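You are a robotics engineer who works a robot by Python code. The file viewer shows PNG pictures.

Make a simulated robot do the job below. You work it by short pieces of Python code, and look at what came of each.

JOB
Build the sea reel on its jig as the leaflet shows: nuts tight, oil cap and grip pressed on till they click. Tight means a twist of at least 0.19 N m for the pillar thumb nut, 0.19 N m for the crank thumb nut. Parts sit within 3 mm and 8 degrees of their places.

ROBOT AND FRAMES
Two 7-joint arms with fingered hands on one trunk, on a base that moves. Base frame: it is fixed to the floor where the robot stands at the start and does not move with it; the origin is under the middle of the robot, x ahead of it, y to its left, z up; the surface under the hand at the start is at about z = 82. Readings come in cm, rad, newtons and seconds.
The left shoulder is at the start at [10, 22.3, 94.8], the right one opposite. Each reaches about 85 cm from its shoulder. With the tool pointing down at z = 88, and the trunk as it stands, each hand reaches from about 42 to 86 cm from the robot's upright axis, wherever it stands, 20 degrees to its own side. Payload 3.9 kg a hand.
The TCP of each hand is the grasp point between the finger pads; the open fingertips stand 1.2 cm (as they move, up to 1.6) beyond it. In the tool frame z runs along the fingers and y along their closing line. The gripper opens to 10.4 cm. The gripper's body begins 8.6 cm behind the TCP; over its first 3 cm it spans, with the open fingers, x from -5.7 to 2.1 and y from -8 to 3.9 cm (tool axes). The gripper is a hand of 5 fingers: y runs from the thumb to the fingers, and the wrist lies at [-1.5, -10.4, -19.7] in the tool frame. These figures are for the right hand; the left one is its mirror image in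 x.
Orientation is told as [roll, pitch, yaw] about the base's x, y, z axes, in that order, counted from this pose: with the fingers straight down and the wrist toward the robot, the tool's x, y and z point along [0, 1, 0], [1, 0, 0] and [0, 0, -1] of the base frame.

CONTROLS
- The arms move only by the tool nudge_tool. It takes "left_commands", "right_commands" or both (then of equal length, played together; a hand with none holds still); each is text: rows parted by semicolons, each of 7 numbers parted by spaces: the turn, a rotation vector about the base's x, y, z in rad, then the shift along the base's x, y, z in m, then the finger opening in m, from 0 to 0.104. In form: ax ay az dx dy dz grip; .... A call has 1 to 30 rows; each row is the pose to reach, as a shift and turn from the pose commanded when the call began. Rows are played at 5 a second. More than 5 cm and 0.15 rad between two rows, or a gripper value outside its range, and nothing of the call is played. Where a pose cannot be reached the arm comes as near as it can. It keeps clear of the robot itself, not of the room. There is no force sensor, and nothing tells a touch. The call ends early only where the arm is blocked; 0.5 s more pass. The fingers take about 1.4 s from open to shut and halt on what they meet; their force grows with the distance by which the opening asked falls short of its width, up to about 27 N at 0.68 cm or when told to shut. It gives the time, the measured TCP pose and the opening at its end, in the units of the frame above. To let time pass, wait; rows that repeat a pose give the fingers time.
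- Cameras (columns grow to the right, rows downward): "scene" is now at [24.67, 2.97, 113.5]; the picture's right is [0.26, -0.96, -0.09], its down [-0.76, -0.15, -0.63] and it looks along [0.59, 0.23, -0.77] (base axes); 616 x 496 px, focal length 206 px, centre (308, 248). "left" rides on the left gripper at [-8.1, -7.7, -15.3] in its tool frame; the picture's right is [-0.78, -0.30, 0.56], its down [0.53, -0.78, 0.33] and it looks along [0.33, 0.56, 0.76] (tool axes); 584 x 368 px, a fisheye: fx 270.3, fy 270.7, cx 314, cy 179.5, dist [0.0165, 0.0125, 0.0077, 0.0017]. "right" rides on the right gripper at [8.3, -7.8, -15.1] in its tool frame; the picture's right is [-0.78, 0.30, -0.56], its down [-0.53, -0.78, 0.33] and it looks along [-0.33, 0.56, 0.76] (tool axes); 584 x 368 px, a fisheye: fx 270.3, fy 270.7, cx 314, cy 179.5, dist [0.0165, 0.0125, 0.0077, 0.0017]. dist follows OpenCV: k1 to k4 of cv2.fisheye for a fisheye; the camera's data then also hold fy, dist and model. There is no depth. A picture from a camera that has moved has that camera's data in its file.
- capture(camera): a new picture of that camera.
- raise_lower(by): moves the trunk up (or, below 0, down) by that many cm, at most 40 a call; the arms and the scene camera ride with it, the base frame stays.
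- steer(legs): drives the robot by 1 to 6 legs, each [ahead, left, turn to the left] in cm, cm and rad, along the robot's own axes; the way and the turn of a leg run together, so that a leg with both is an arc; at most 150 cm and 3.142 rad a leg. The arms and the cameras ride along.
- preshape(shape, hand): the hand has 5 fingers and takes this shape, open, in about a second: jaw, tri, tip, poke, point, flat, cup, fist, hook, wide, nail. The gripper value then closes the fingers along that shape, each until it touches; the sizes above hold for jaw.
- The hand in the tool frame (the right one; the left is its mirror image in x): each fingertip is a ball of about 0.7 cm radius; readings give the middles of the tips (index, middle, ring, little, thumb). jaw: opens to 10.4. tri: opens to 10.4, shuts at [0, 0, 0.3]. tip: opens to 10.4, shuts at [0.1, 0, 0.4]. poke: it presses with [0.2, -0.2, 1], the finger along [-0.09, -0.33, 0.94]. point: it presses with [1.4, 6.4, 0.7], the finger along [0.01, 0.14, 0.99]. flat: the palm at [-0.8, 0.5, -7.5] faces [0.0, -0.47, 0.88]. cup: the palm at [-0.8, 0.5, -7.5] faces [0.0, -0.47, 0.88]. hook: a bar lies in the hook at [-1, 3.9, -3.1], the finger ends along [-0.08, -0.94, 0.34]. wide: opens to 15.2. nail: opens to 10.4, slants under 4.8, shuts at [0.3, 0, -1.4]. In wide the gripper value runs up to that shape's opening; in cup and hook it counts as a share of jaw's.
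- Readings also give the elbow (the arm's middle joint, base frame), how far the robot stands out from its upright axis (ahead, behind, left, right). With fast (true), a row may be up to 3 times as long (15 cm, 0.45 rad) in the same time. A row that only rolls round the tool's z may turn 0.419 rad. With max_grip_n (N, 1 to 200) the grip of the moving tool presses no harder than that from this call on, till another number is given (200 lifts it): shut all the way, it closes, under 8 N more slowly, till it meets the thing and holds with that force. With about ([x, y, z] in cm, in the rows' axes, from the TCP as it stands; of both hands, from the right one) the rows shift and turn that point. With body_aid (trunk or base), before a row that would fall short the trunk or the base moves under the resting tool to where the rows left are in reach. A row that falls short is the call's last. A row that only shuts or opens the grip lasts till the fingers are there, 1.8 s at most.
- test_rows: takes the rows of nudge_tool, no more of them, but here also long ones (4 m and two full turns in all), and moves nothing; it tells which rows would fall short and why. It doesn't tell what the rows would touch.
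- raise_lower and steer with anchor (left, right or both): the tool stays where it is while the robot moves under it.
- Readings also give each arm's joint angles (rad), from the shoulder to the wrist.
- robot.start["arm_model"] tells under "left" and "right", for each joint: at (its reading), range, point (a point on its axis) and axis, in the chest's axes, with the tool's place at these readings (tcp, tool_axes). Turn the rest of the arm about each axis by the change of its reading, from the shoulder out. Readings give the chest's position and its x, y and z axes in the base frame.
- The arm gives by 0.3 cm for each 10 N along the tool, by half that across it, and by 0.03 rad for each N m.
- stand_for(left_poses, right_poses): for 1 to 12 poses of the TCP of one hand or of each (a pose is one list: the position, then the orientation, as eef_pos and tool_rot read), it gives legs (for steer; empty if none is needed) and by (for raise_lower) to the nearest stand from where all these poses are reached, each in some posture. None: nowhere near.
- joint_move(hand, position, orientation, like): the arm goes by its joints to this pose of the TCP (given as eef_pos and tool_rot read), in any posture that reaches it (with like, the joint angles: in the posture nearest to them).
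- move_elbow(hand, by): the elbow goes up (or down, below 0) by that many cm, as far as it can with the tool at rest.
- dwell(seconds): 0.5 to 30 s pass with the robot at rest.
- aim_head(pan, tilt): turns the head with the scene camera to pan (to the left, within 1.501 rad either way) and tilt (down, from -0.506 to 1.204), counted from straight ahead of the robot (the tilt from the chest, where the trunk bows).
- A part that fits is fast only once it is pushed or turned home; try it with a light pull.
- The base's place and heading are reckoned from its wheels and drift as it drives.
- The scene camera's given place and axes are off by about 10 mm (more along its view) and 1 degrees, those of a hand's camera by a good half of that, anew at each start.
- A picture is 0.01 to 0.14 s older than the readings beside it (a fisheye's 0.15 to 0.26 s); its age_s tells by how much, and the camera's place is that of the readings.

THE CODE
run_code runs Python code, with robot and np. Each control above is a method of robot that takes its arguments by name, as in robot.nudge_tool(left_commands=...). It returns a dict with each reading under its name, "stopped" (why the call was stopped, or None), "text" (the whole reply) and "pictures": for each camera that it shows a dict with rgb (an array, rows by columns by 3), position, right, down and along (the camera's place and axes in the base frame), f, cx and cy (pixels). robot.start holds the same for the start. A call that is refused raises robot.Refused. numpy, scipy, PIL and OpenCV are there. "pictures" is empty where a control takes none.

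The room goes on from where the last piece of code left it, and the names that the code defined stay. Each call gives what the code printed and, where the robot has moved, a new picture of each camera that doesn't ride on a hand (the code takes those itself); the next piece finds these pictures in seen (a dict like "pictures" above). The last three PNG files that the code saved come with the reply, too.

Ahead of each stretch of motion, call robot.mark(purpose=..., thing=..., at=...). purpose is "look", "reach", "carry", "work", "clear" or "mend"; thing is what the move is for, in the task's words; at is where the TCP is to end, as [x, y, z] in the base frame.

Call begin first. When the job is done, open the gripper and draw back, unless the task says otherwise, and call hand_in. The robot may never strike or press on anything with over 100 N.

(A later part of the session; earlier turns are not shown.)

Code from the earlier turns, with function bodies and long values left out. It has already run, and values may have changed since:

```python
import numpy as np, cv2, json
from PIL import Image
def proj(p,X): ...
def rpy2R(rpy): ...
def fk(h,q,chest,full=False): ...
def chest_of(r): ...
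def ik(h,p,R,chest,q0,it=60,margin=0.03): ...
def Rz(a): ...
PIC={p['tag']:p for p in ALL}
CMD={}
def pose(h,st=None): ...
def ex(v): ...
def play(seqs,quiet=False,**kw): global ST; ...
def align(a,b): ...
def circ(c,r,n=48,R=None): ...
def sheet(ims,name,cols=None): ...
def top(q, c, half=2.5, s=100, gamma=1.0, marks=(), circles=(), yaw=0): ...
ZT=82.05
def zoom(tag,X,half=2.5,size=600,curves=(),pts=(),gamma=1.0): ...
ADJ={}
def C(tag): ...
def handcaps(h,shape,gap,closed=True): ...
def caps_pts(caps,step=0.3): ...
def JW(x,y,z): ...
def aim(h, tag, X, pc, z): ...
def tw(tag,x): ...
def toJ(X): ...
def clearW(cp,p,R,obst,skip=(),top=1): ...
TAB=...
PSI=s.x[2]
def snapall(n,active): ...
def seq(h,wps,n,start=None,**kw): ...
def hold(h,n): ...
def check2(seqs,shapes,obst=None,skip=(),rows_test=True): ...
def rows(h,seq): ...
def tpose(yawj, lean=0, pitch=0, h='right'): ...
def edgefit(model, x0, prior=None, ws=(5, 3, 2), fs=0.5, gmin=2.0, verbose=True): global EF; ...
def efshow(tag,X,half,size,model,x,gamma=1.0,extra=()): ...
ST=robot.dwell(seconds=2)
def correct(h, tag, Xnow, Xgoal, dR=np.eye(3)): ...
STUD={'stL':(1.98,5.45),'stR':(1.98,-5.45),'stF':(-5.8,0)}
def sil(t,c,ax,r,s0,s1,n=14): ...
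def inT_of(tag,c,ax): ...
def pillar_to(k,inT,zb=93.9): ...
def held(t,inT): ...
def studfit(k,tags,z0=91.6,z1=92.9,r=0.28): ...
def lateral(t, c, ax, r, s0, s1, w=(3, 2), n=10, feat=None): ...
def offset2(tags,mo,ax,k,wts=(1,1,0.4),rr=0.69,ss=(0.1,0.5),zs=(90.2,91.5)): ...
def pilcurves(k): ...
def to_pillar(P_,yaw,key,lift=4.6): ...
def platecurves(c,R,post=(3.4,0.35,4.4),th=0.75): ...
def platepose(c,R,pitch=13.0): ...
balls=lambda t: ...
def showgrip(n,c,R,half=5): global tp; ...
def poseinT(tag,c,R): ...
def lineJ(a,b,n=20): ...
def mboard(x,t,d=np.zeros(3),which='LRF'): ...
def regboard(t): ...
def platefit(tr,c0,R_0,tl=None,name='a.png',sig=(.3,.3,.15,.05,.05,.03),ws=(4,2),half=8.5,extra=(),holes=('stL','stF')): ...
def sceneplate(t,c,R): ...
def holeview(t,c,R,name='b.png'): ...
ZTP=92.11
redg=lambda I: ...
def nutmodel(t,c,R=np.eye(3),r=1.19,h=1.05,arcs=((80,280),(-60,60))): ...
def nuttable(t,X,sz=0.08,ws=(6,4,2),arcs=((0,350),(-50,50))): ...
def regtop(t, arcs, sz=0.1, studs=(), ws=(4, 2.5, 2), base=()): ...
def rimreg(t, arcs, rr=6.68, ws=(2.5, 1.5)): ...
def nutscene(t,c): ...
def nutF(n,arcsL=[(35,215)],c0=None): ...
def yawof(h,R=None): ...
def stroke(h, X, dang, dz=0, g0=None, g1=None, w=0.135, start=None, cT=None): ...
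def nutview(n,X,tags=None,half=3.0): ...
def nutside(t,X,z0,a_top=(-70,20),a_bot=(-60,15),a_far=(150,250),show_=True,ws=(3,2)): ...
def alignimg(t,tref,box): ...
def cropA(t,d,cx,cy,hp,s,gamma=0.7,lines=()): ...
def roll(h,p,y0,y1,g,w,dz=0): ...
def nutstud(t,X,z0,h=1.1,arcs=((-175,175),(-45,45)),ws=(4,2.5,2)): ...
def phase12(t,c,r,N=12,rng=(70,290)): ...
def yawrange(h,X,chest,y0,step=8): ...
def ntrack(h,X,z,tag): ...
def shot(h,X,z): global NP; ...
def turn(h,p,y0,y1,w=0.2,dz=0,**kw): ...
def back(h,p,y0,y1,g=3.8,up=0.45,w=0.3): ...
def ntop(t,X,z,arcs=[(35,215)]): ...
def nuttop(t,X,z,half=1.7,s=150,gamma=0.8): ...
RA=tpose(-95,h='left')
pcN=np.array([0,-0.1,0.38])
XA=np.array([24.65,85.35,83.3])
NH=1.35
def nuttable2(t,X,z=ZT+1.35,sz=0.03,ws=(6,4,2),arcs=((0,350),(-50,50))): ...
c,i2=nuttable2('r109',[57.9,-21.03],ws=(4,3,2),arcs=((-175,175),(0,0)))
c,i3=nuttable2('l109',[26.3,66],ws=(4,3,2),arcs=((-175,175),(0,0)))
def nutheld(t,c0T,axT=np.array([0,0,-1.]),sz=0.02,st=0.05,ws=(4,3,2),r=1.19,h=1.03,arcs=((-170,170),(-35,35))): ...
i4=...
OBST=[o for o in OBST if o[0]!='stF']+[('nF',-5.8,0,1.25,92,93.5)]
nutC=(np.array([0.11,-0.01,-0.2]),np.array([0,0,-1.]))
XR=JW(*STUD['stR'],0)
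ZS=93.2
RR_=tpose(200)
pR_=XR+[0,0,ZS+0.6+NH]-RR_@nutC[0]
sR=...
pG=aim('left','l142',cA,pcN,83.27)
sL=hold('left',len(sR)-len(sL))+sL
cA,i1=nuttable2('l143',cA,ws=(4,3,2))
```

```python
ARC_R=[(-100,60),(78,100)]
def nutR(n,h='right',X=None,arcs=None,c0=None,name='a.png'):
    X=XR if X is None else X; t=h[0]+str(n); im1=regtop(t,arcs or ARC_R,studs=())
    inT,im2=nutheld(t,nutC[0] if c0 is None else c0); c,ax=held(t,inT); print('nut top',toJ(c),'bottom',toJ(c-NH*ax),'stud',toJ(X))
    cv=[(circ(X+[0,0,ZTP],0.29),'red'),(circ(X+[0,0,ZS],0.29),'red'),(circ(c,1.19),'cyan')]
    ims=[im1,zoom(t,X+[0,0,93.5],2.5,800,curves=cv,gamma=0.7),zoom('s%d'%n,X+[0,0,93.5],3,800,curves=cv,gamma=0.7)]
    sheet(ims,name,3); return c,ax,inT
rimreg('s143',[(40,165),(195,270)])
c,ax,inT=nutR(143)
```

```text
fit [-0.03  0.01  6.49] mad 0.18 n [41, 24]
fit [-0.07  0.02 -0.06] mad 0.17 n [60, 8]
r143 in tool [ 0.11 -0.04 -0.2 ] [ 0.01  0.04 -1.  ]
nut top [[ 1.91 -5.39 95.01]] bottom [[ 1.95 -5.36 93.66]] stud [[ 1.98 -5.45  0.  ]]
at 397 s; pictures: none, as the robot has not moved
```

View /workdir/runs/start0/a.png

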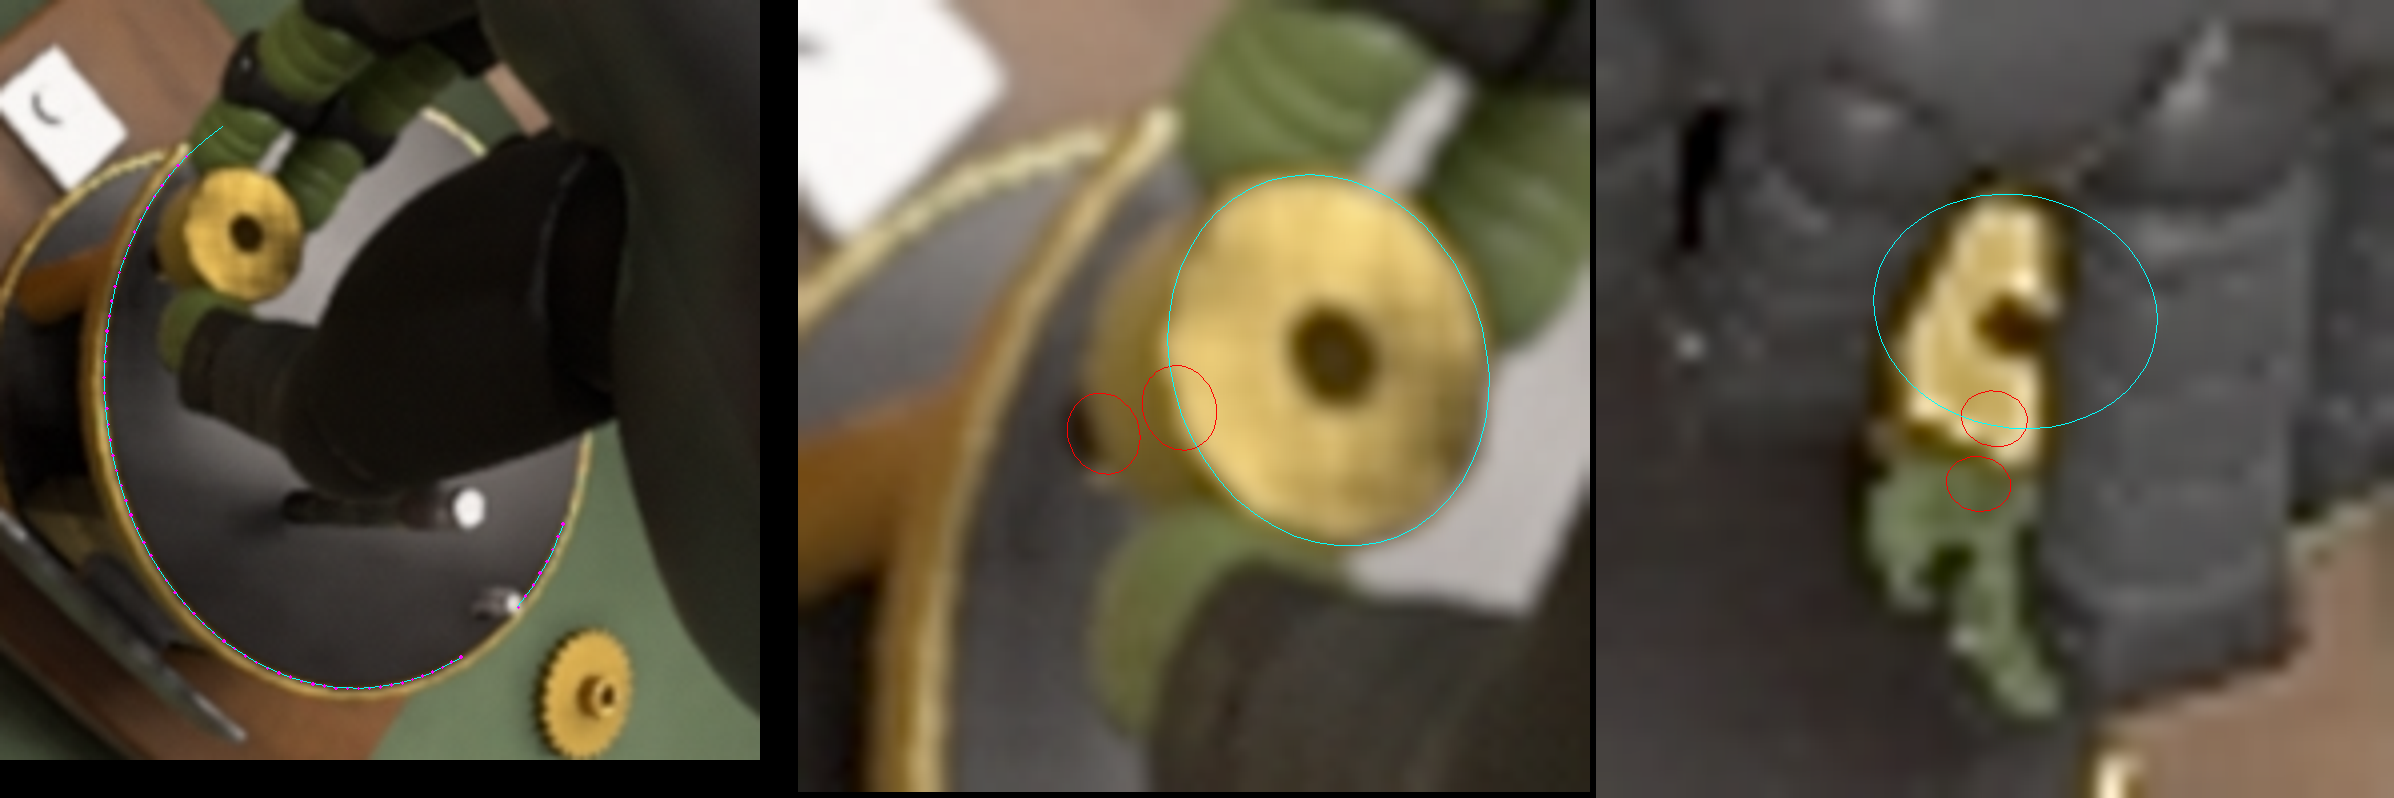

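```python
p=CMD['right'][0]+Rz(PSI)@np.array([0.04,-0.08,-0.3]); pl=CMD['left'][0]+CMD['left'][1]@np.array([-0.08,0,0])
robot.mark(purpose='carry',thing='pillar thumb nut',at=[float(x) for x in p])
play({'right':seq('right',[(p,)],2),'left':[(pl,RA,3.0)]+[(pl,RA,0)]*3},max_grip_n=6)
snapall(144,'right'); print(ST['left_fingertips'])
rimreg('s144',[(40,165),(195,270)])
c,ax,inT=nutR(144)
cA,i1=nuttable2('l144',cA,ws=(4,3,2)); i1.save('b.png')
```

```text
right t=399.0 pos [40.12 28.5  94.54] err [ 0.02  0.04 -0.11] rerr [-0.13 -0.01 -0.  ] gap 1.83
left t=399.0 pos [24.5  85.19 83.31] err [ 0.11 -0.21  0.03] rerr [-0.34 -0.03 -0.2 ] gap 1.86
[[-0.77, 1.43, 0.34], [0.85, 1.5, 0.45], [2.58, -0.74, -6.23], [3.6, -0.76, -6.83], [0.02, -1.95, 0.32]]
fit [-0.02 -0.01  6.49] mad 0.17 n [41, 23]
fit [-0.15 -0.07  0.02] mad 0.22 n [60, 8]
r144 in tool [ 0.11 -0.03 -0.2 ] [ 0.02  0.03 -1.  ]
nut top [[ 1.82 -5.51 94.71]] bottom [[ 1.85 -5.48 93.36]] stud [[ 1.98 -5.45  0.  ]]
fit [24.56 85.28  0.  ] mad 0.33 n [19, 23]
l144 nut top [24.56 85.28 83.4 ] in tool [ 0.   -0.07 -0.06]
at 399 s; pictures: scene, b.png
```

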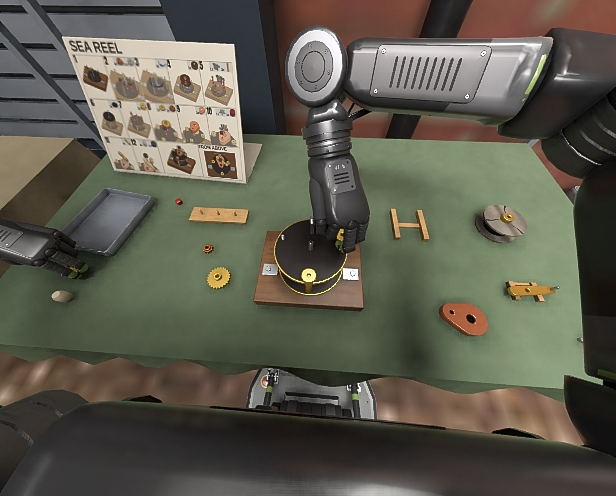

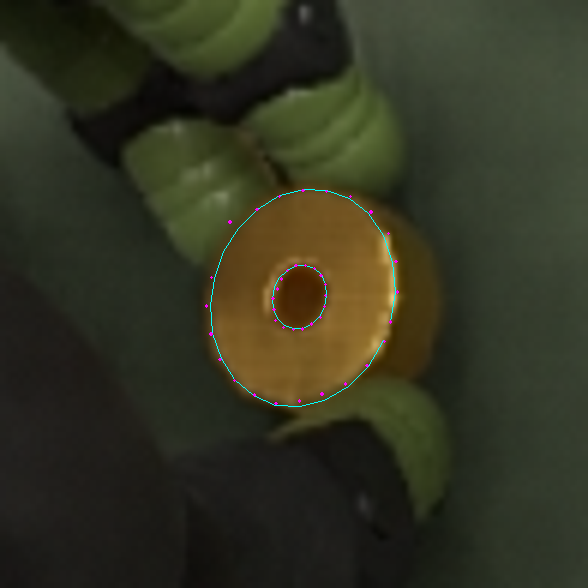

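```python
ims=[]
for n,z in ((143,95.01),(144,94.71)):
    t='s%d'%n; ims.append(top(C(t),np.r_[XR[:2],z],1.6,200,0.8,marks=[(np.r_[XR[:2],z],'red')],yaw=PSI))
    t='r%d'%n; ims.append(top(C(t),np.r_[XR[:2],z],1.6,200,0.8,marks=[(np.r_[XR[:2],z],'red')],circles=[(circ(np.r_[XR[:2],z],1.19),'red')],yaw=PSI))
sheet(ims,'a.png',2)
```

```text
at 399 s; pictures: a.png
```

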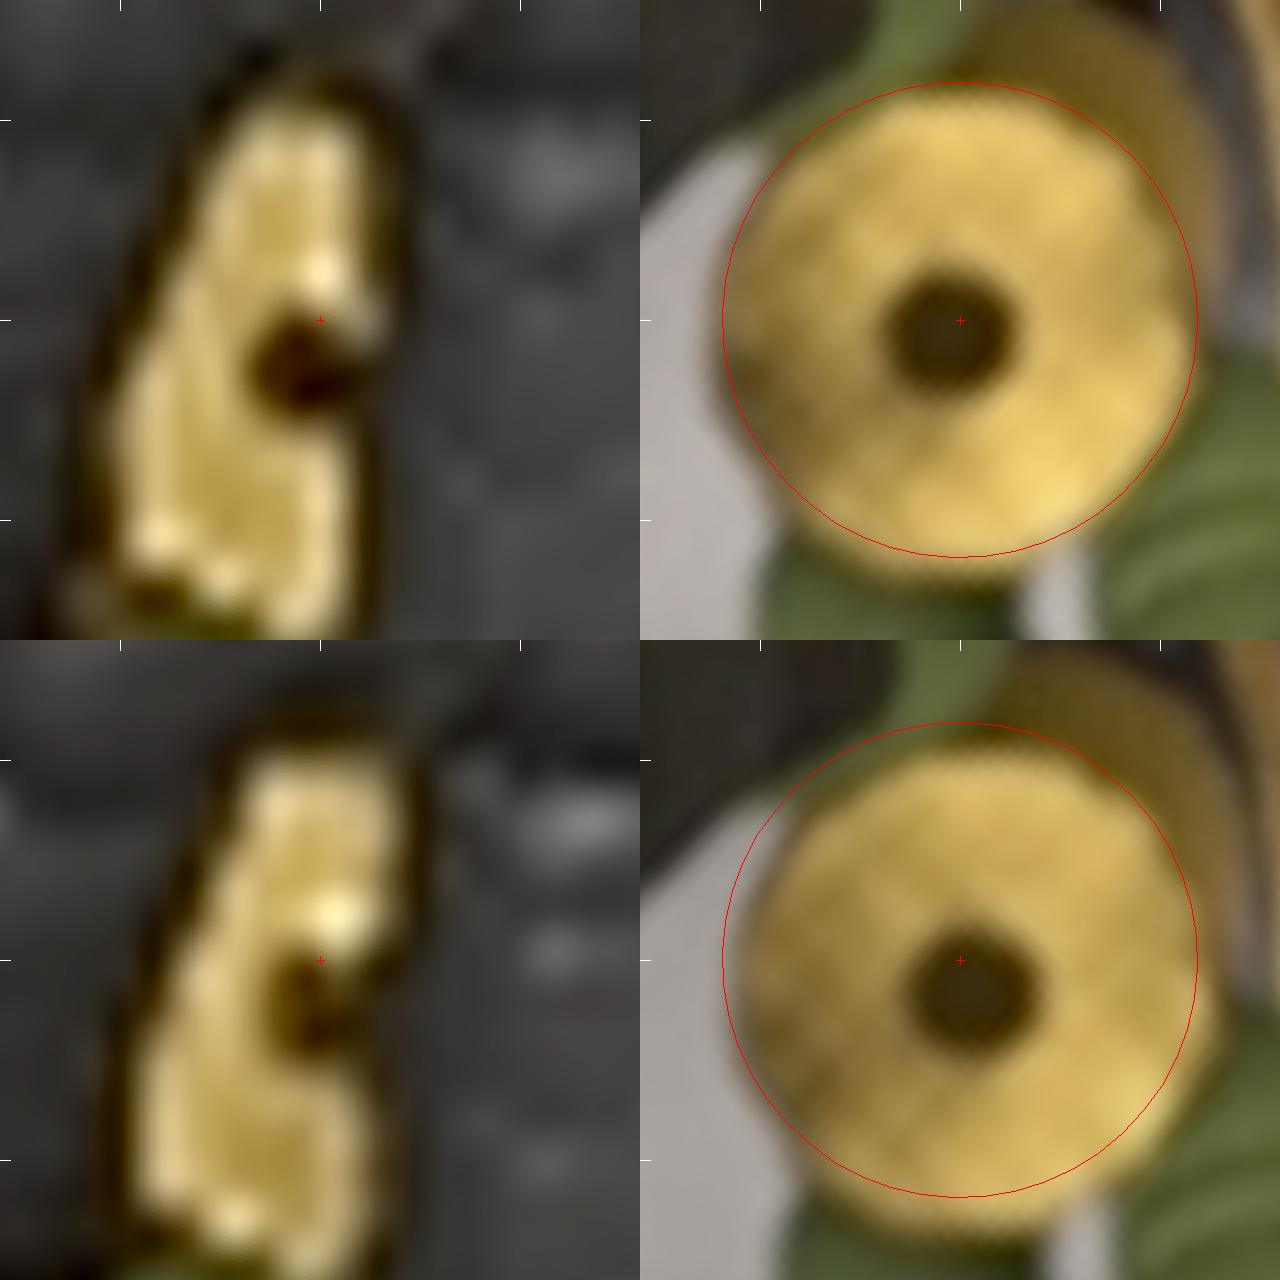

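```python
p=CMD['right'][0]+Rz(PSI)@np.array([0.15,0.02,0]); R_=CMD['right'][1]; pl=CMD['left'][0]
robot.mark(purpose='carry',thing='pillar thumb nut',at=[float(x) for x in p-[0,0,0.5]])
play({'right':[(p-[0,0,d],R_,0) for d in (0.02,0.1,0.24,0.38,0.5)],'left':[(pl+[0,0,z],RA,0) for z in (0.3,0.8,1.6,2.6,3.8)]})
TAB.pop('nutA')
snapall(145,'right'); print(ST['left_fingertips'],ST['right_fingertips'])
rimreg('s145',[(40,165),(195,270)])
c,ax,inT=nutR(145)
nutA,i1=nutheld('l145',[0,-0.07,-0.06])
sheet([i1,top(C('s145'),np.r_[XR[:2],c[2]],1.6,200,0.8,marks=[(np.r_[XR[:2],c[2]],'red')],yaw=PSI),zoom('r145',XR+[0,0,93.5],2.5,640)],'b.png')
```

```text
right t=400.5 pos [40.2  28.46 93.98] err [-0.04 -0.04 -0.17] rerr [-0.13 -0.01 -0.12] gap 1.83
left t=400.5 pos [24.38 85.34 87.14] err [-0.01 -0.06  0.06] rerr [-0.23 -0.02 -0.2 ] gap 1.89
[[-0.77, 1.43, 0.34], [0.85, 1.5, 0.45], [2.44, -0.47, -6.56], [3.64, -0.6, -6.94], [-0.01, -1.88, 0.26]] [[0.91, 1.66, 0.45], [-0.91, 1.45, 0.44], [-2.71, -0.41, -6.62], [-3.62, -0.62, -7.13], [-0.08, -1.75, 0.34]]
fit [-0.03 -0.01  6.49] mad 0.19 n [41, 23]
fit [-0.11 -0.11  0.12] mad 0.21 n [52, 8]
r145 in tool [ 0.11 -0.03 -0.2 ] [ 0.02  0.04 -1.  ]
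nut top [[ 1.95 -5.57 94.25]] bottom [[ 1.98 -5.53 92.9 ]] stud [[ 1.98 -5.45  0.  ]]
l145 in tool [-0.03 -0.07 -0.05] [-0.03  0.01 -1.  ]
at 400 s; pictures: scene, b.png
```

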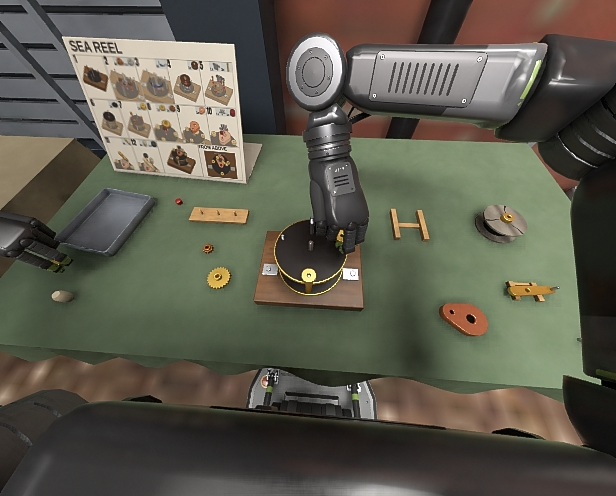

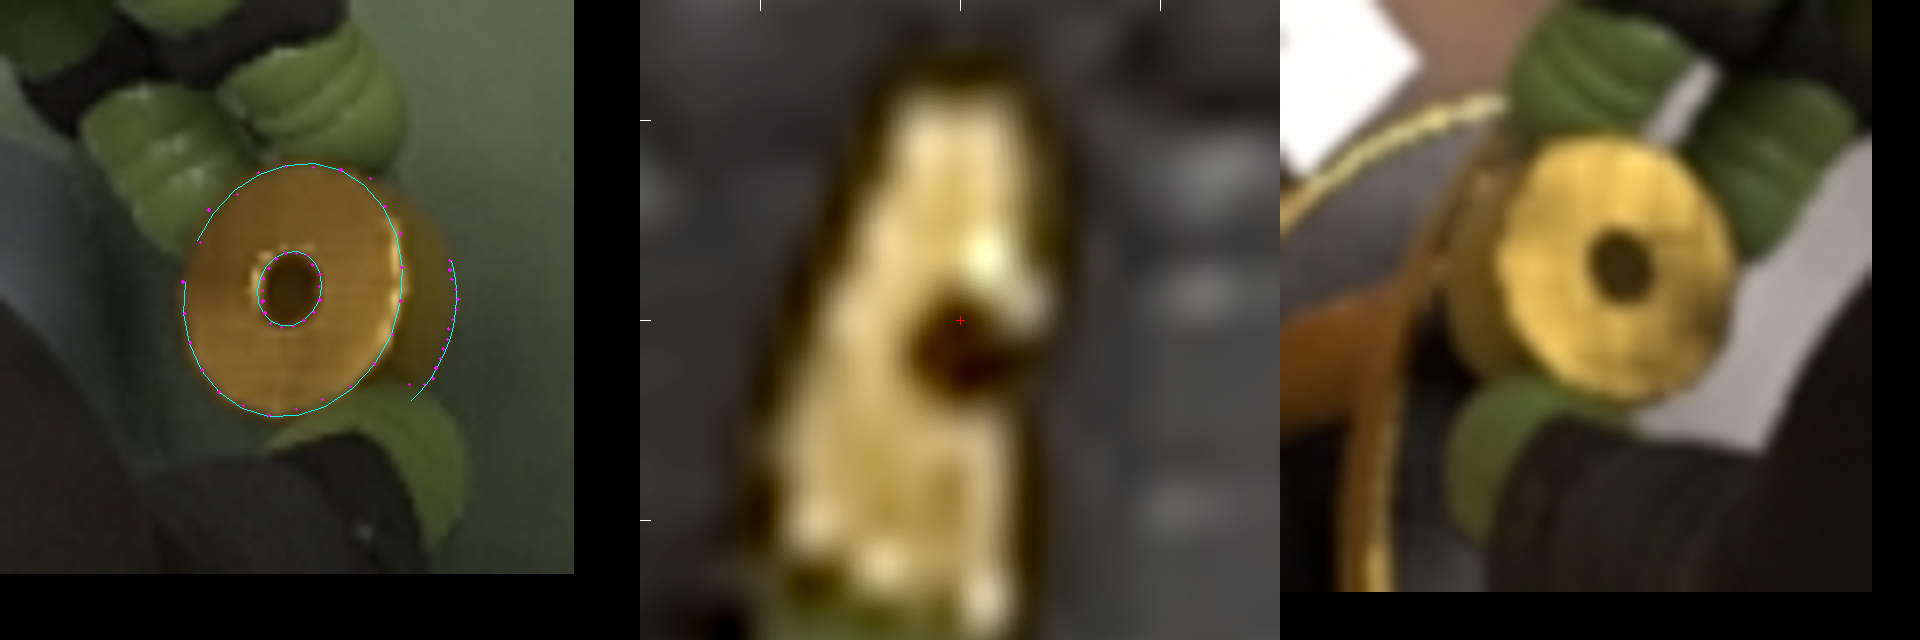

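```python
p=CMD['right'][0]+Rz(PSI)@np.array([0.0,0.06,-0.4]); R_=CMD['right'][1]
AXR=p+R_@np.array([0.11,-0.01,0]); print(toJ(AXR))
s0=[(CMD['right'][0]+(p-CMD['right'][0])*a,R_,0) for a in (0.4,0.75,1)]
s1=stroke('right',AXR,-300,-0.1,w=0.145,start=(p,R_,0))
check2({'right':s0+s1},{'left':('tri',2),'right':('tri',1.8)},skip=('stR','top','pilR','foot'))
ss=roll('right',np.r_[AXR[:2],93.6],200,-115,0,0.3)
print('\n'.join(l for l in robot.test_rows(right_commands=rows('right',ss))['text'].split('\n') if 'fingertips' not in l))
ss=roll('right',np.r_[AXR[:2],93.6],200,260,0,0.1)
print('\n'.join(l for l in robot.test_rows(right_commands=rows('right',ss))['text'].split('\n') if 'fingertips' not in l),len(ss))
ch=chest_of(ST); q=np.array(ST['right_joint angles'])
for y in range(200,-120,-20):
    q,e=ik('right',np.r_[AXR[:2],93.6],tpose(y),ch,q,it=60,margin=0.05); P=fk('right',q,ch,True)[2]; print(y,round(e,2),q,'elbow',np.round(toJ(P[3])[0]),'wrist',np.round(toJ(P[5])[0]))
```

```text
[[ 2.17 -5.45 93.75]]
40 rows {'left': (99,), 'right': (0.31, 'post', 'mprox', 15), 'both': (42.6, 32)}
every row is in reach
every row is in reach
every row is in reach 12
200 0.0 [ 1.99  0.21 -1.69  1.59  2.39 -1.84 -2.08] elbow [  3. -30. 115.] wrist [ 11.  -0. 113.]
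180 0.01 [ 2.01  0.3  -1.72  1.62  2.46 -1.68 -1.84] elbow [  3. -32. 115.] wrist [ 13.  -4. 113.]
160 0.01 [ 2.03  0.4  -1.74  1.7   2.49 -1.48 -1.59] elbow [  1. -36. 115.] wrist [ 12.  -8. 113.]
140 0.01 [ 2.07  0.51 -1.79  1.8   2.49 -1.26 -1.33] elbow [ -0. -39. 116.] wrist [ 11. -11. 113.]
120 0.0 [ 2.15  0.6  -1.86  1.93  2.44 -1.02 -1.04] elbow [ -2. -42. 117.] wrist [  9. -14. 113.]
100 0.0 [ 2.28  0.65 -1.98  2.07  2.33 -0.77 -0.67] elbow [ -5. -43. 120.] wrist [  5. -15. 113.]
80 0.0 [ 2.49  0.62 -2.19  2.21  2.16 -0.51 -0.2 ] elbow [ -8. -42. 125.] wrist [  2. -16. 113.]
60 0.01 [ 2.82  0.37 -2.49  2.32  1.99 -0.18  0.4 ] elbow [-13. -36. 133.] wrist [ -2. -15. 113.]
40 0.0 [ 2.92  0.24 -2.49  2.39  1.24 -0.26  1.56] elbow [-15. -31. 136.] wrist [ -5. -13. 113.]
20 0.0 [ 2.88  0.2  -2.34  2.41  1.34 -0.57  1.86] elbow [-14. -30. 135.] wrist [ -7. -10. 113.]
0 0.0 [ 2.91  0.08 -2.27  2.37  1.55 -0.75  2.1 ] elbow [-15. -26. 136.] wrist [ -8.  -7. 113.]
-20 0.0 [ 2.91 -0.04 -2.22  2.27  1.81 -0.9   2.26] elbow [-15. -22. 136.] wrist [ -8.  -3. 113.]
-40 0.0 [ 2.9  -0.14 -2.22  2.15  2.06 -1.05  2.38] elbow [-15. -19. 136.] wrist [ -7.   0. 113.]
-60 0.0 [ 2.87 -0.21 -2.25  2.01  2.28 -1.19  2.51] elbow [-14. -16. 135.] wrist [ -4.   3. 113.]
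-80 0.01 [ 2.83 -0.27 -2.3   1.88  2.48 -1.32  2.65] elbow [-13. -15. 134.] wrist [ -1.   5. 113.]
-100 0.0 [ 2.78 -0.31 -2.38  1.75  2.67 -1.42  2.8 ] elbow [-12. -14. 132.] wrist [  3.   5. 113.]
at 400 s; pictures: scene
```

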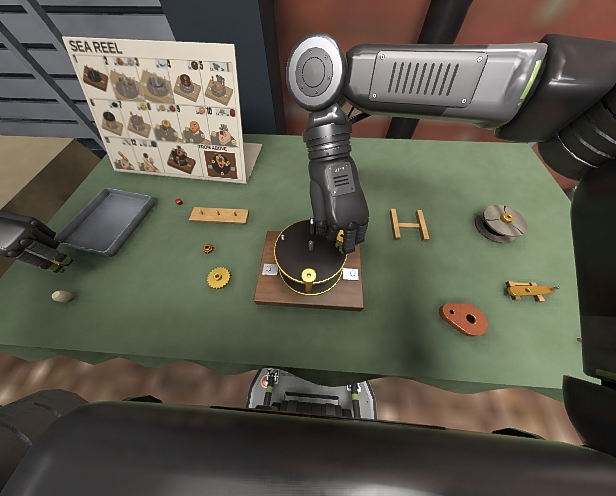

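```python
pOL=np.array([37.46,49.5,89.0]); ROL=rpy2R([-0.35,-0.33,-1.11])
pAR=np.r_[JW(2.04,-5.45,0)[:2],93.7]
def offroll(h,pA_,d0,y0,y1,w,dz=0,fade=90):
    s=roll(h,pA_,y0,y1,0,w,dz); out=[]
    for k,(p_,R_,g) in enumerate(s):
        a=np.linalg.norm(y1-y0)*(k+1)/len(s); out.append((p_+d0*max(0,1-a/fade),R_,g))
    return out
cT=np.array([0.11,-0.01,0])
s1=[(q_-R1@cT,R1,0) for q_,R1,g in offroll('right',pAR,np.r_[AXR[:2]-pAR[:2],0.04],200,80,0.145)]
sR=s0+s1
sL=seq('left',[(np.array([26,80,93.]),),(np.array([35,57,93.]),ROL),(pOL,ROL)],len(sR),v=3.5)
check2({'left':sL,'right':sR},{'left':('tri',2),'right':('tri',1.8)},skip=('stR','top','pilR','foot'))
robot.mark(purpose='work',thing='pillar thumb nut',at=[float(x) for x in sR[-1][0]])
play({'left':sL,'right':sR},max_grip_n=8)
n,i1=shot('right',XR,93.95); print(ST['right_fingertips'],ST['right_joint angles'])
sheet([i1,zoom('l%d'%n,XR+[0,0,93.5],5,700),Image.fromarray(PIC['l%d'%n]['rgb'])],'a.png')
```

```text
19 rows {'left': (3.49, 'gripiv', 'itip', 0), 'right': (0.33, 'post', 'mprox', 16), 'both': (14.4, 18)}
every row is in reach
left t=404.6 pos [37.56 49.37 89.03] err [ 0.1  -0.13  0.03] rerr [ 0.1  -0.07 -0.08] gap 1.77
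right t=404.6 pos [40.39 28.43 93.76] err [ 0.11 -0.03  0.06] rerr [ 0.17  0.23 -0.28] gap 1.57
r143 yaw 79.8 phase 17.7 rel 28.0 amp 0.021 in tool [ 0.13 -0.11 -0.25] gap 1.57
[[0.93, 1.54, 0.35], [-0.91, 1.45, 0.44], [-2.71, -0.41, -6.62], [-3.62, -0.62, -7.13], [-0.18, -1.74, 0.29]] [2.503, 0.616, -2.203, 2.211, 2.173, -0.501, -0.202]
at 405 s; pictures: scene, a.png
```

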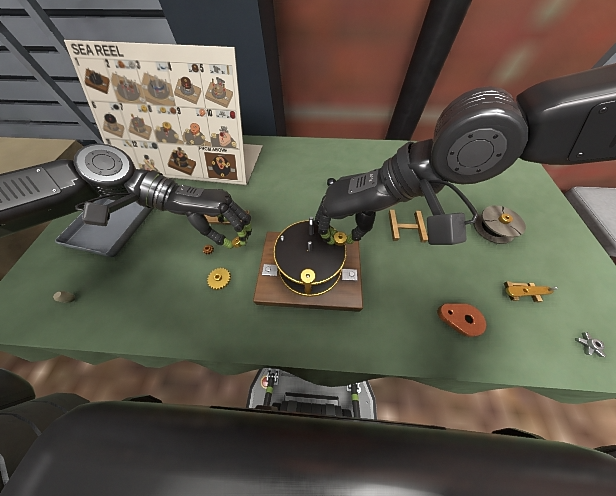

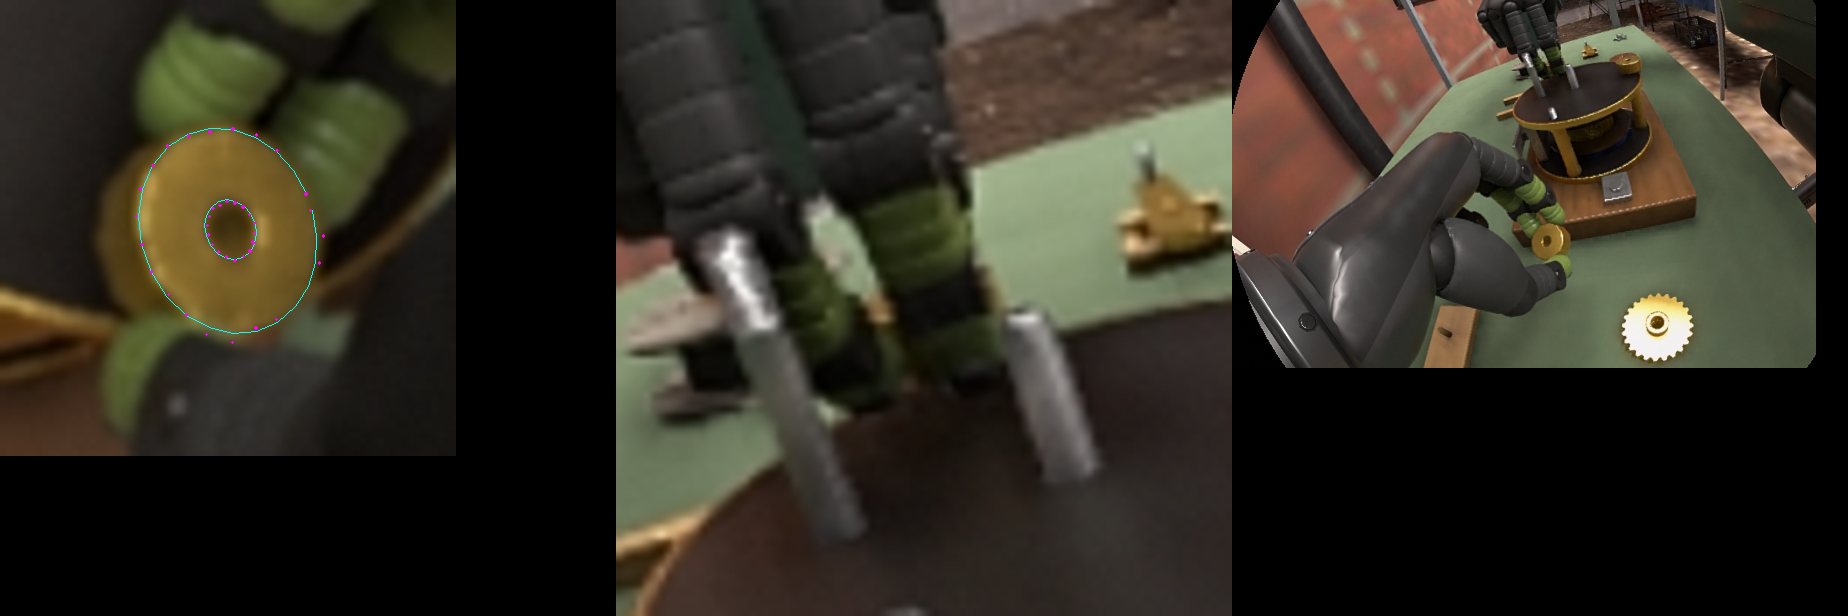

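```python
NP=146
def troll(h,pA_,cT,y0,y1,g,w,dz=0): return [(q_-R1@cT,R1,g_) for q_,R1,g_ in roll(h,pA_,y0,y1,g,w,dz)]
robot.mark(purpose='work',thing='pillar thumb nut',at=[float(x) for x in pAR])
t0=ST['time_s']; s=troll('right',pAR,cT,80,10,0,0.135,-0.03); play({'right':s}); print(len(s),ST['time_s']-t0,ST['right_joint angles'],toJ(np.array(ST['right_elbow'])),ST['right_fingertips'])
n,i1=shot('right',XR,93.92)
e=pose('right')[0]-CMD['right'][0]
if np.linalg.norm(e)<0.35:
    pAR[2]-=0.03
    t0=ST['time_s']; s=troll('right',pAR,cT,10,-100,0,0.135,-0.04); play({'right':s}); print(len(s),ST['time_s']-t0,ST['right_joint angles'],toJ(np.array(ST['right_elbow'])),ST['right_fingertips'])
n2,i2=shot('right',XR,93.88)
sheet([i1,zoom('l%d'%n,XR+[0,0,93.5],4,600),i2,zoom('l%d'%n2,XR+[0,0,93.5],4,600)],'a.png',4)
```

```text
right t=407.0 pos [40.07 28.35 93.64] err [-0.14 -0.   -0.03] rerr [0.12 0.35 0.22] gap 1.52
10 2.3999999999999773 [2.59, 0.358, -2.047, 2.403, 1.374, -1.044, 1.906] [[ -7.4  -34.73 130.11]] [[0.93, 1.54, 0.35], [-0.91, 1.45, 0.44], [-2.71, -0.41, -6.62], [-3.62, -0.62, -7.13], [-0.03, -1.69, 0.31]]
r146 yaw 10.3 phase 19.1 rel 8.8 amp 0.003 in tool [ 0.12 -0.11 -0.28] gap 1.52
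right t=410.5 pos [40.   28.46 93.59] err [-0.06  0.02 -0.04] rerr [-0.   -0.29 -0.07] gap 1.51
16 3.5 [2.618, -0.155, -2.215, 1.773, 2.468, -1.541, 3.016] [[ -7.45 -18.39 130.85]] [[0.93, 1.54, 0.35], [-0.91, 1.45, 0.44], [-2.71, -0.41, -6.62], [-3.62, -0.62, -7.13], [0.03, -1.65, 0.42]]
r147 yaw -100.1 phase 17.0 rel 27.1 amp 0.014 in tool [ 0.11 -0.11 -0.28] gap 1.51
at 411 s; pictures: scene
```

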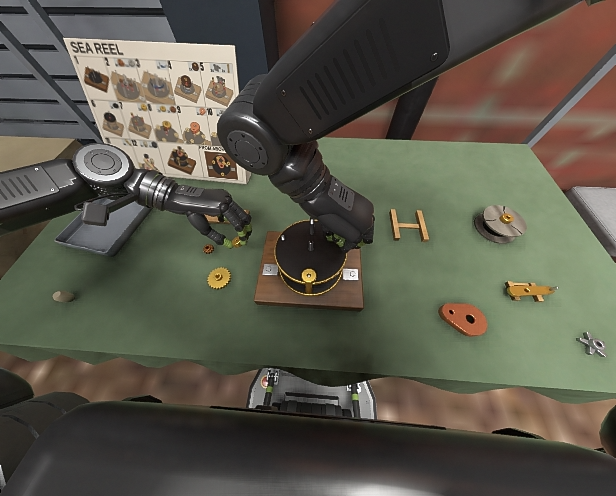

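View /workdir/runs/start0/a.png

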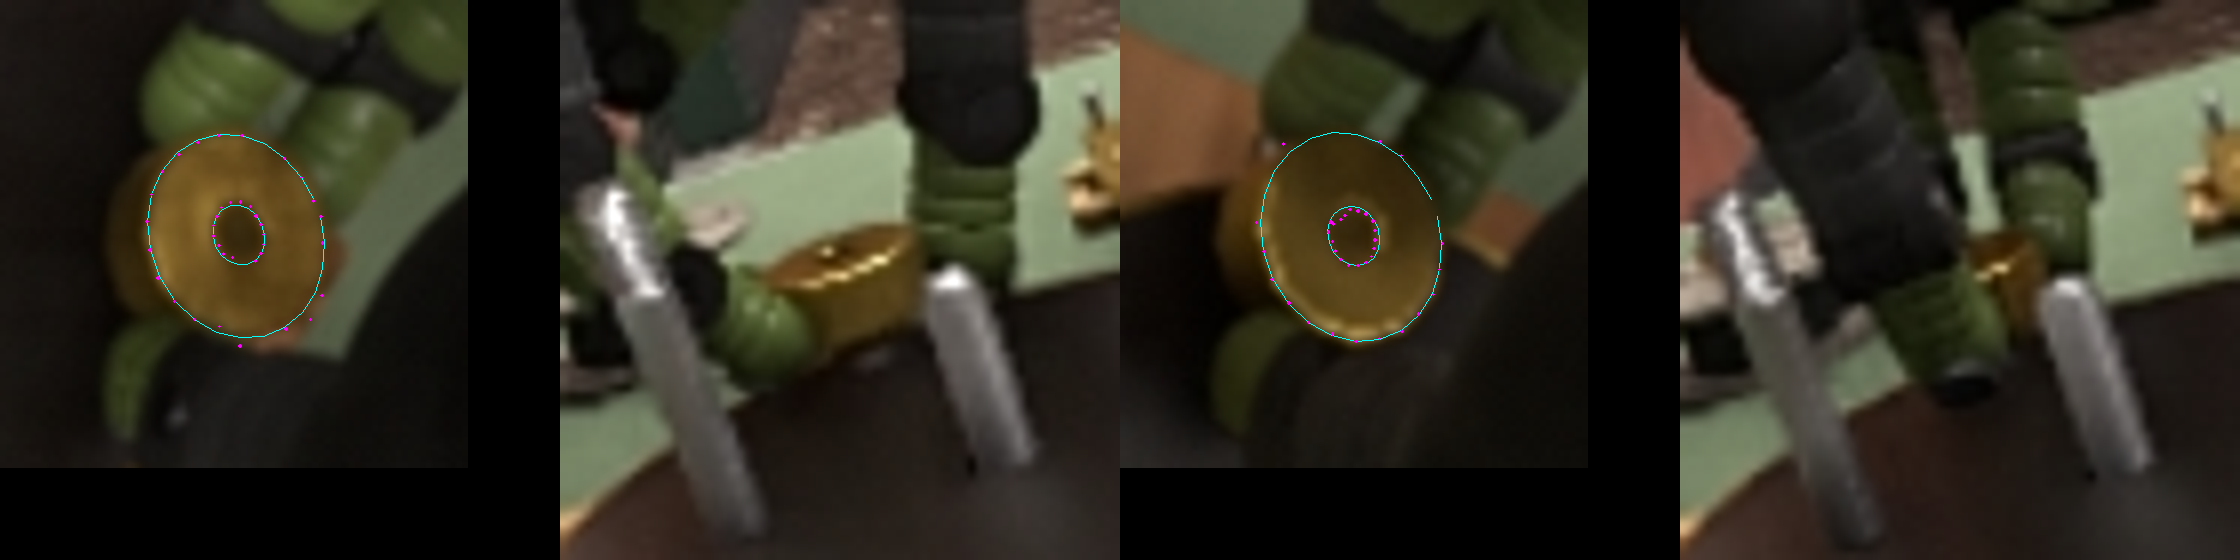

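```python
def back2(h,p,y0,y1,g=3.5,up=2.2,w=0.33):
    pu=p+[0,0,up]; sg=np.sign(y1-y0)
    s=[(CMD[h][0],CMD[h][1],g),(p+[0,0,up*0.55],tpose(y0+sg*2,h=h),g),(pu,tpose(y0+sg*10,h=h),g)]+roll(h,pu,y0+sg*10,y1-sg*6,g,w)+[(p+[0,0,up*0.6],tpose(y1,h=h),g),(p+[0,0,up*0.15],tpose(y1,h=h),g),(p,tpose(y1,h=h),g-0.4)]+[(p,tpose(y1,h=h),0)]*2
    return s
def doback(h,s):
    play({h:s},quiet=True)
    e=pose(h)[0]-CMD[h][0]; tp=np.array(ST[h+'_fingertips'])[[0,1,4]]
    ok=np.linalg.norm(e[:2])<0.33 and np.abs(tp[:,1]).max()<2.2 and not ST['stopped']
    print('regrip',ST['time_s'],np.round(e,2),tp.tolist(),'OK' if ok else 'NOT OK'); return ok
pAR=np.r_[JW(2.06,-5.45,0)[:2],93.8]; z=93.88
s=back2('right',pAR,-100,230)
check2({'right':s},{'left':('tri',2),'right':('tri',3.5)},skip=('stR','top','pilR','foot'),rows_test=False)
robot.mark(purpose='work',thing='pillar thumb nut',at=[float(x) for x in pAR])
ok=doback('right',s); n,i1=shot('right',XR,z); ims=[i1]
i2=regtop('r%d'%n,[(-80,90)]); c,i3=nutstud('r%d'%n,XR,z); ims+=[i2]
if ok:
    turn('right',pAR,230,-100,w=0.2,dz=-0.13,max_grip_n=10); z-=0.13; n,i1=shot('right',XR,z); ims+=[i1]; print(ST['right_fingertips'])
sheet(ims,'a.png',3)
```

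```text
26 rows {'left': (99,), 'right': (0.81, 'post', 'tprox', 1), 'both': (13.6, 0)}
regrip 418.2 [-0.13  0.08 -0.09] [[0.86, 1.63, 0.39], [-0.94, 1.54, 0.38], [-0.03, -1.8, 0.32]] OK
r148 yaw -129.9 phase 13.9 rel 23.8 amp 0.019 in tool [-0.03 -0.1  -0.23] gap 1.88
fit [-0.11 -0.14 -0.07] mad 0.22 n [37]
r148 top 93.886 side 0.018 r 1.160 h 1.12  phase 13.7 amp 0.018 in tool [ 0.02 -0.14 -0.31]
right t=425.0 pos [40.11 28.57 93.64] err [-0.08  0.11 -0.03] rerr [ 0.17  0.05 -0.3 ] gap 1.94
r149 yaw -100.3 phase 20.9 rel 1.1 amp 0.016 in tool [-0.12 -0.05 -0.14] gap 1.94
[[0.82, 1.57, 0.29], [-0.9, 1.4, 0.43], [-2.68, -0.35, -6.6], [-3.66, -0.58, -7.05], [0.07, -1.7, 0.21]]
at 425 s; pictures: scene
```

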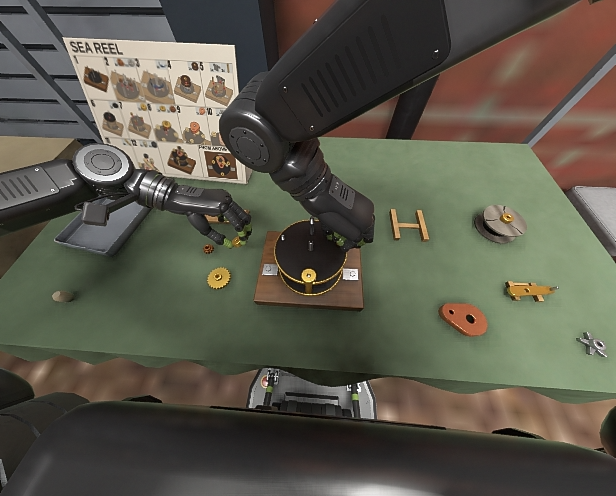

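```python
pAR=np.r_[JW(2.08,-5.47,0)[:2],93.68]; z=93.76
robot.mark(purpose='work',thing='pillar thumb nut',at=[float(x) for x in pAR])
ok=doback('right',back2('right',pAR,-100,230)); n,i1=shot('right',XR,z); ims=[i1]; n0=n
i2=regtop('r%d'%n,[(-80,90)]); c,i3=nutstud('r%d'%n,XR,z)
if ok:
    turn('right',pAR,230,-100,w=0.2,dz=-0.12); z-=0.13; n,i1=shot('right',XR,z); ims+=[i1]; print(ST['right_fingertips'])
uv=proj(C('l146'),XR+[0,0,93.2])[0]; print(uv)
box=(int(uv[0])-45,int(uv[1])+22,int(uv[0])+85,int(uv[1])+85)
sheet(ims+[cropA(t,alignimg(t,'l146',box),int(uv[0]),int(uv[1]),16,15,lines=(150,250,350)) for t in ('l146','l147','l148','l149','l%d'%n0,'l%d'%n)],'b.png',4)
```

```text
regrip 432.8 [-0.12  0.08 -0.08] [[0.83, 1.52, 0.33], [-0.81, 1.51, 0.37], [-0.02, -1.73, 0.34]] OK
r150 yaw -130.0 phase 22.0 rel 2.0 amp 0.016 in tool [-0.05 -0.12 -0.24] gap 1.67
fit [-0.08 -0.19 -0.08] mad 0.22 n [37]
r150 top 93.835 side 0.023 r 1.194 h 1.08  phase 22.1 amp 0.015 in tool [ 0.03 -0.19 -0.39]
right t=439.3 pos [40.08 28.45 93.45] err [-0.13  0.01 -0.11] rerr [ 0.06  0.23 -0.13] gap 1.65
r151 yaw -100.1 phase 21.2 rel 1.3 amp 0.015 in tool [-0.03 -0.05 -0.12] gap 1.65
[[0.84, 1.48, 0.33], [-0.85, 1.44, 0.38], [-2.48, -0.45, -6.6], [-3.71, -0.6, -7.06], [0.0, -1.71, 0.25]]
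[322.93  67.  ]
at 439 s; pictures: scene, b.png
```

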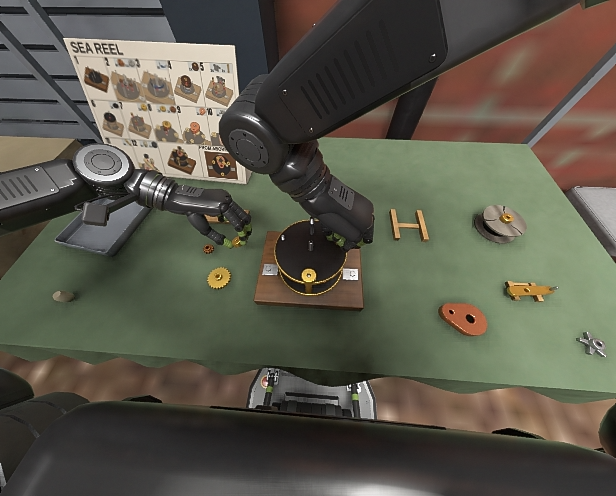

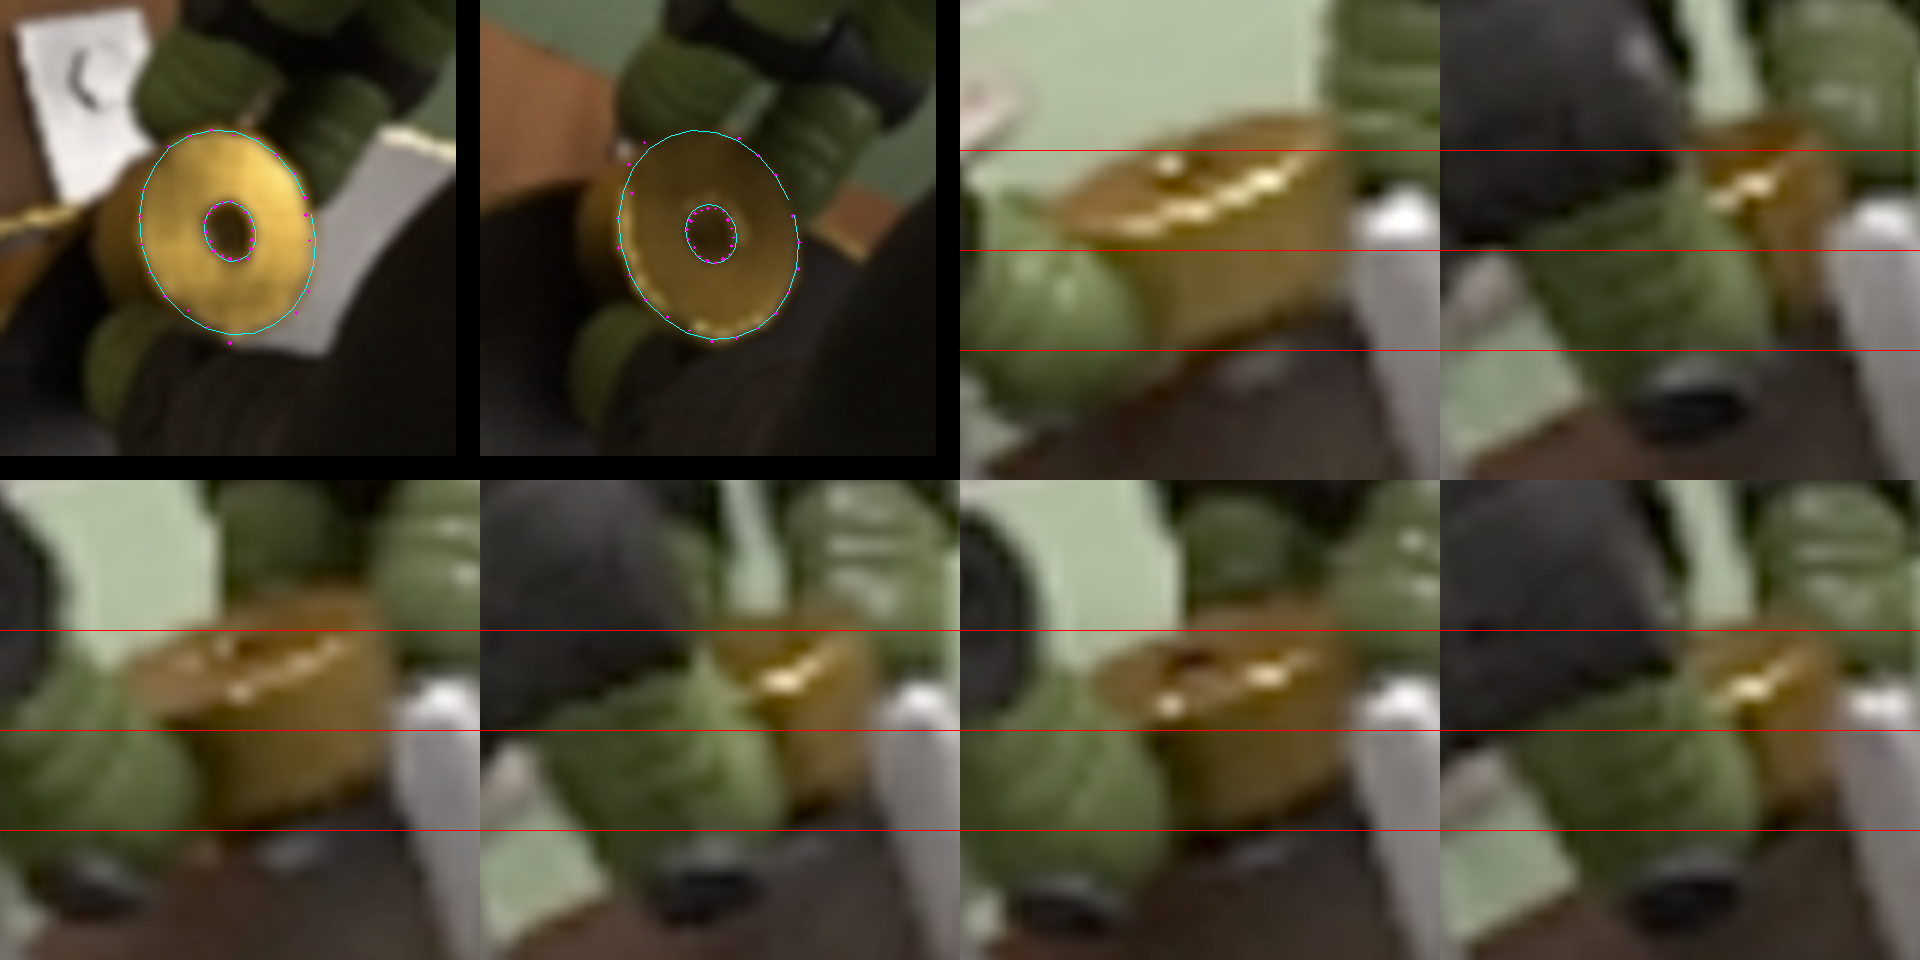

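```python
pAR[2]=93.62; z=93.66
robot.mark(purpose='work',thing='pillar thumb nut',at=[float(x) for x in pAR])
ok=doback('right',back2('right',pAR,-100,230)); n,i1=shot('right',XR,z); ims=[i1]; n0=n
i2=regtop('r%d'%n,[(-80,90)]); c,i3=nutstud('r%d'%n,XR,z)
if ok:
    turn('right',pAR,230,-100,w=0.2,dz=-0.05); z-=0.12; n,i1=shot('right',XR,z); ims+=[i1]; print(ST['right_fingertips'])
sheet(ims+[cropA(t,alignimg(t,'l146',box),int(uv[0]),int(uv[1]),16,15,lines=(150,250,350)) for t in ('l150','l151','l%d'%n0,'l%d'%n)],'b.png',3)
```

```text
regrip 446.8 [-0.04 -0.06 -0.05] [[0.98, 1.27, 0.45], [-0.92, 1.55, 0.45], [-0.09, -1.81, 0.26]] OK
r152 yaw -129.9 phase 21.3 rel 1.2 amp 0.010 in tool [-0.2  -0.07 -0.11] gap 1.47
fit [-0.06 -0.14 -0.07] mad 0.16 n [36]
r152 top 93.798 side 0.006 r 1.190 h 1.09  phase 21.7 amp 0.011 in tool [-0.09 -0.16 -0.32]
right t=453.5 pos [40.25 28.38 93.51] err [ 0.04 -0.06 -0.06] rerr [ 0.06  0.11 -0.3 ] gap 1.56
r153 yaw -100.3 phase 27.7 rel 8.0 amp 0.012 in tool [-0.18 -0.1  -0.07] gap 1.56
[[1.02, 1.26, 0.4], [-0.82, 1.56, 0.46], [-2.49, -0.35, -6.62], [-3.71, -0.59, -7.03], [-0.09, -1.81, 0.26]]
at 454 s; pictures: scene, b.png
```

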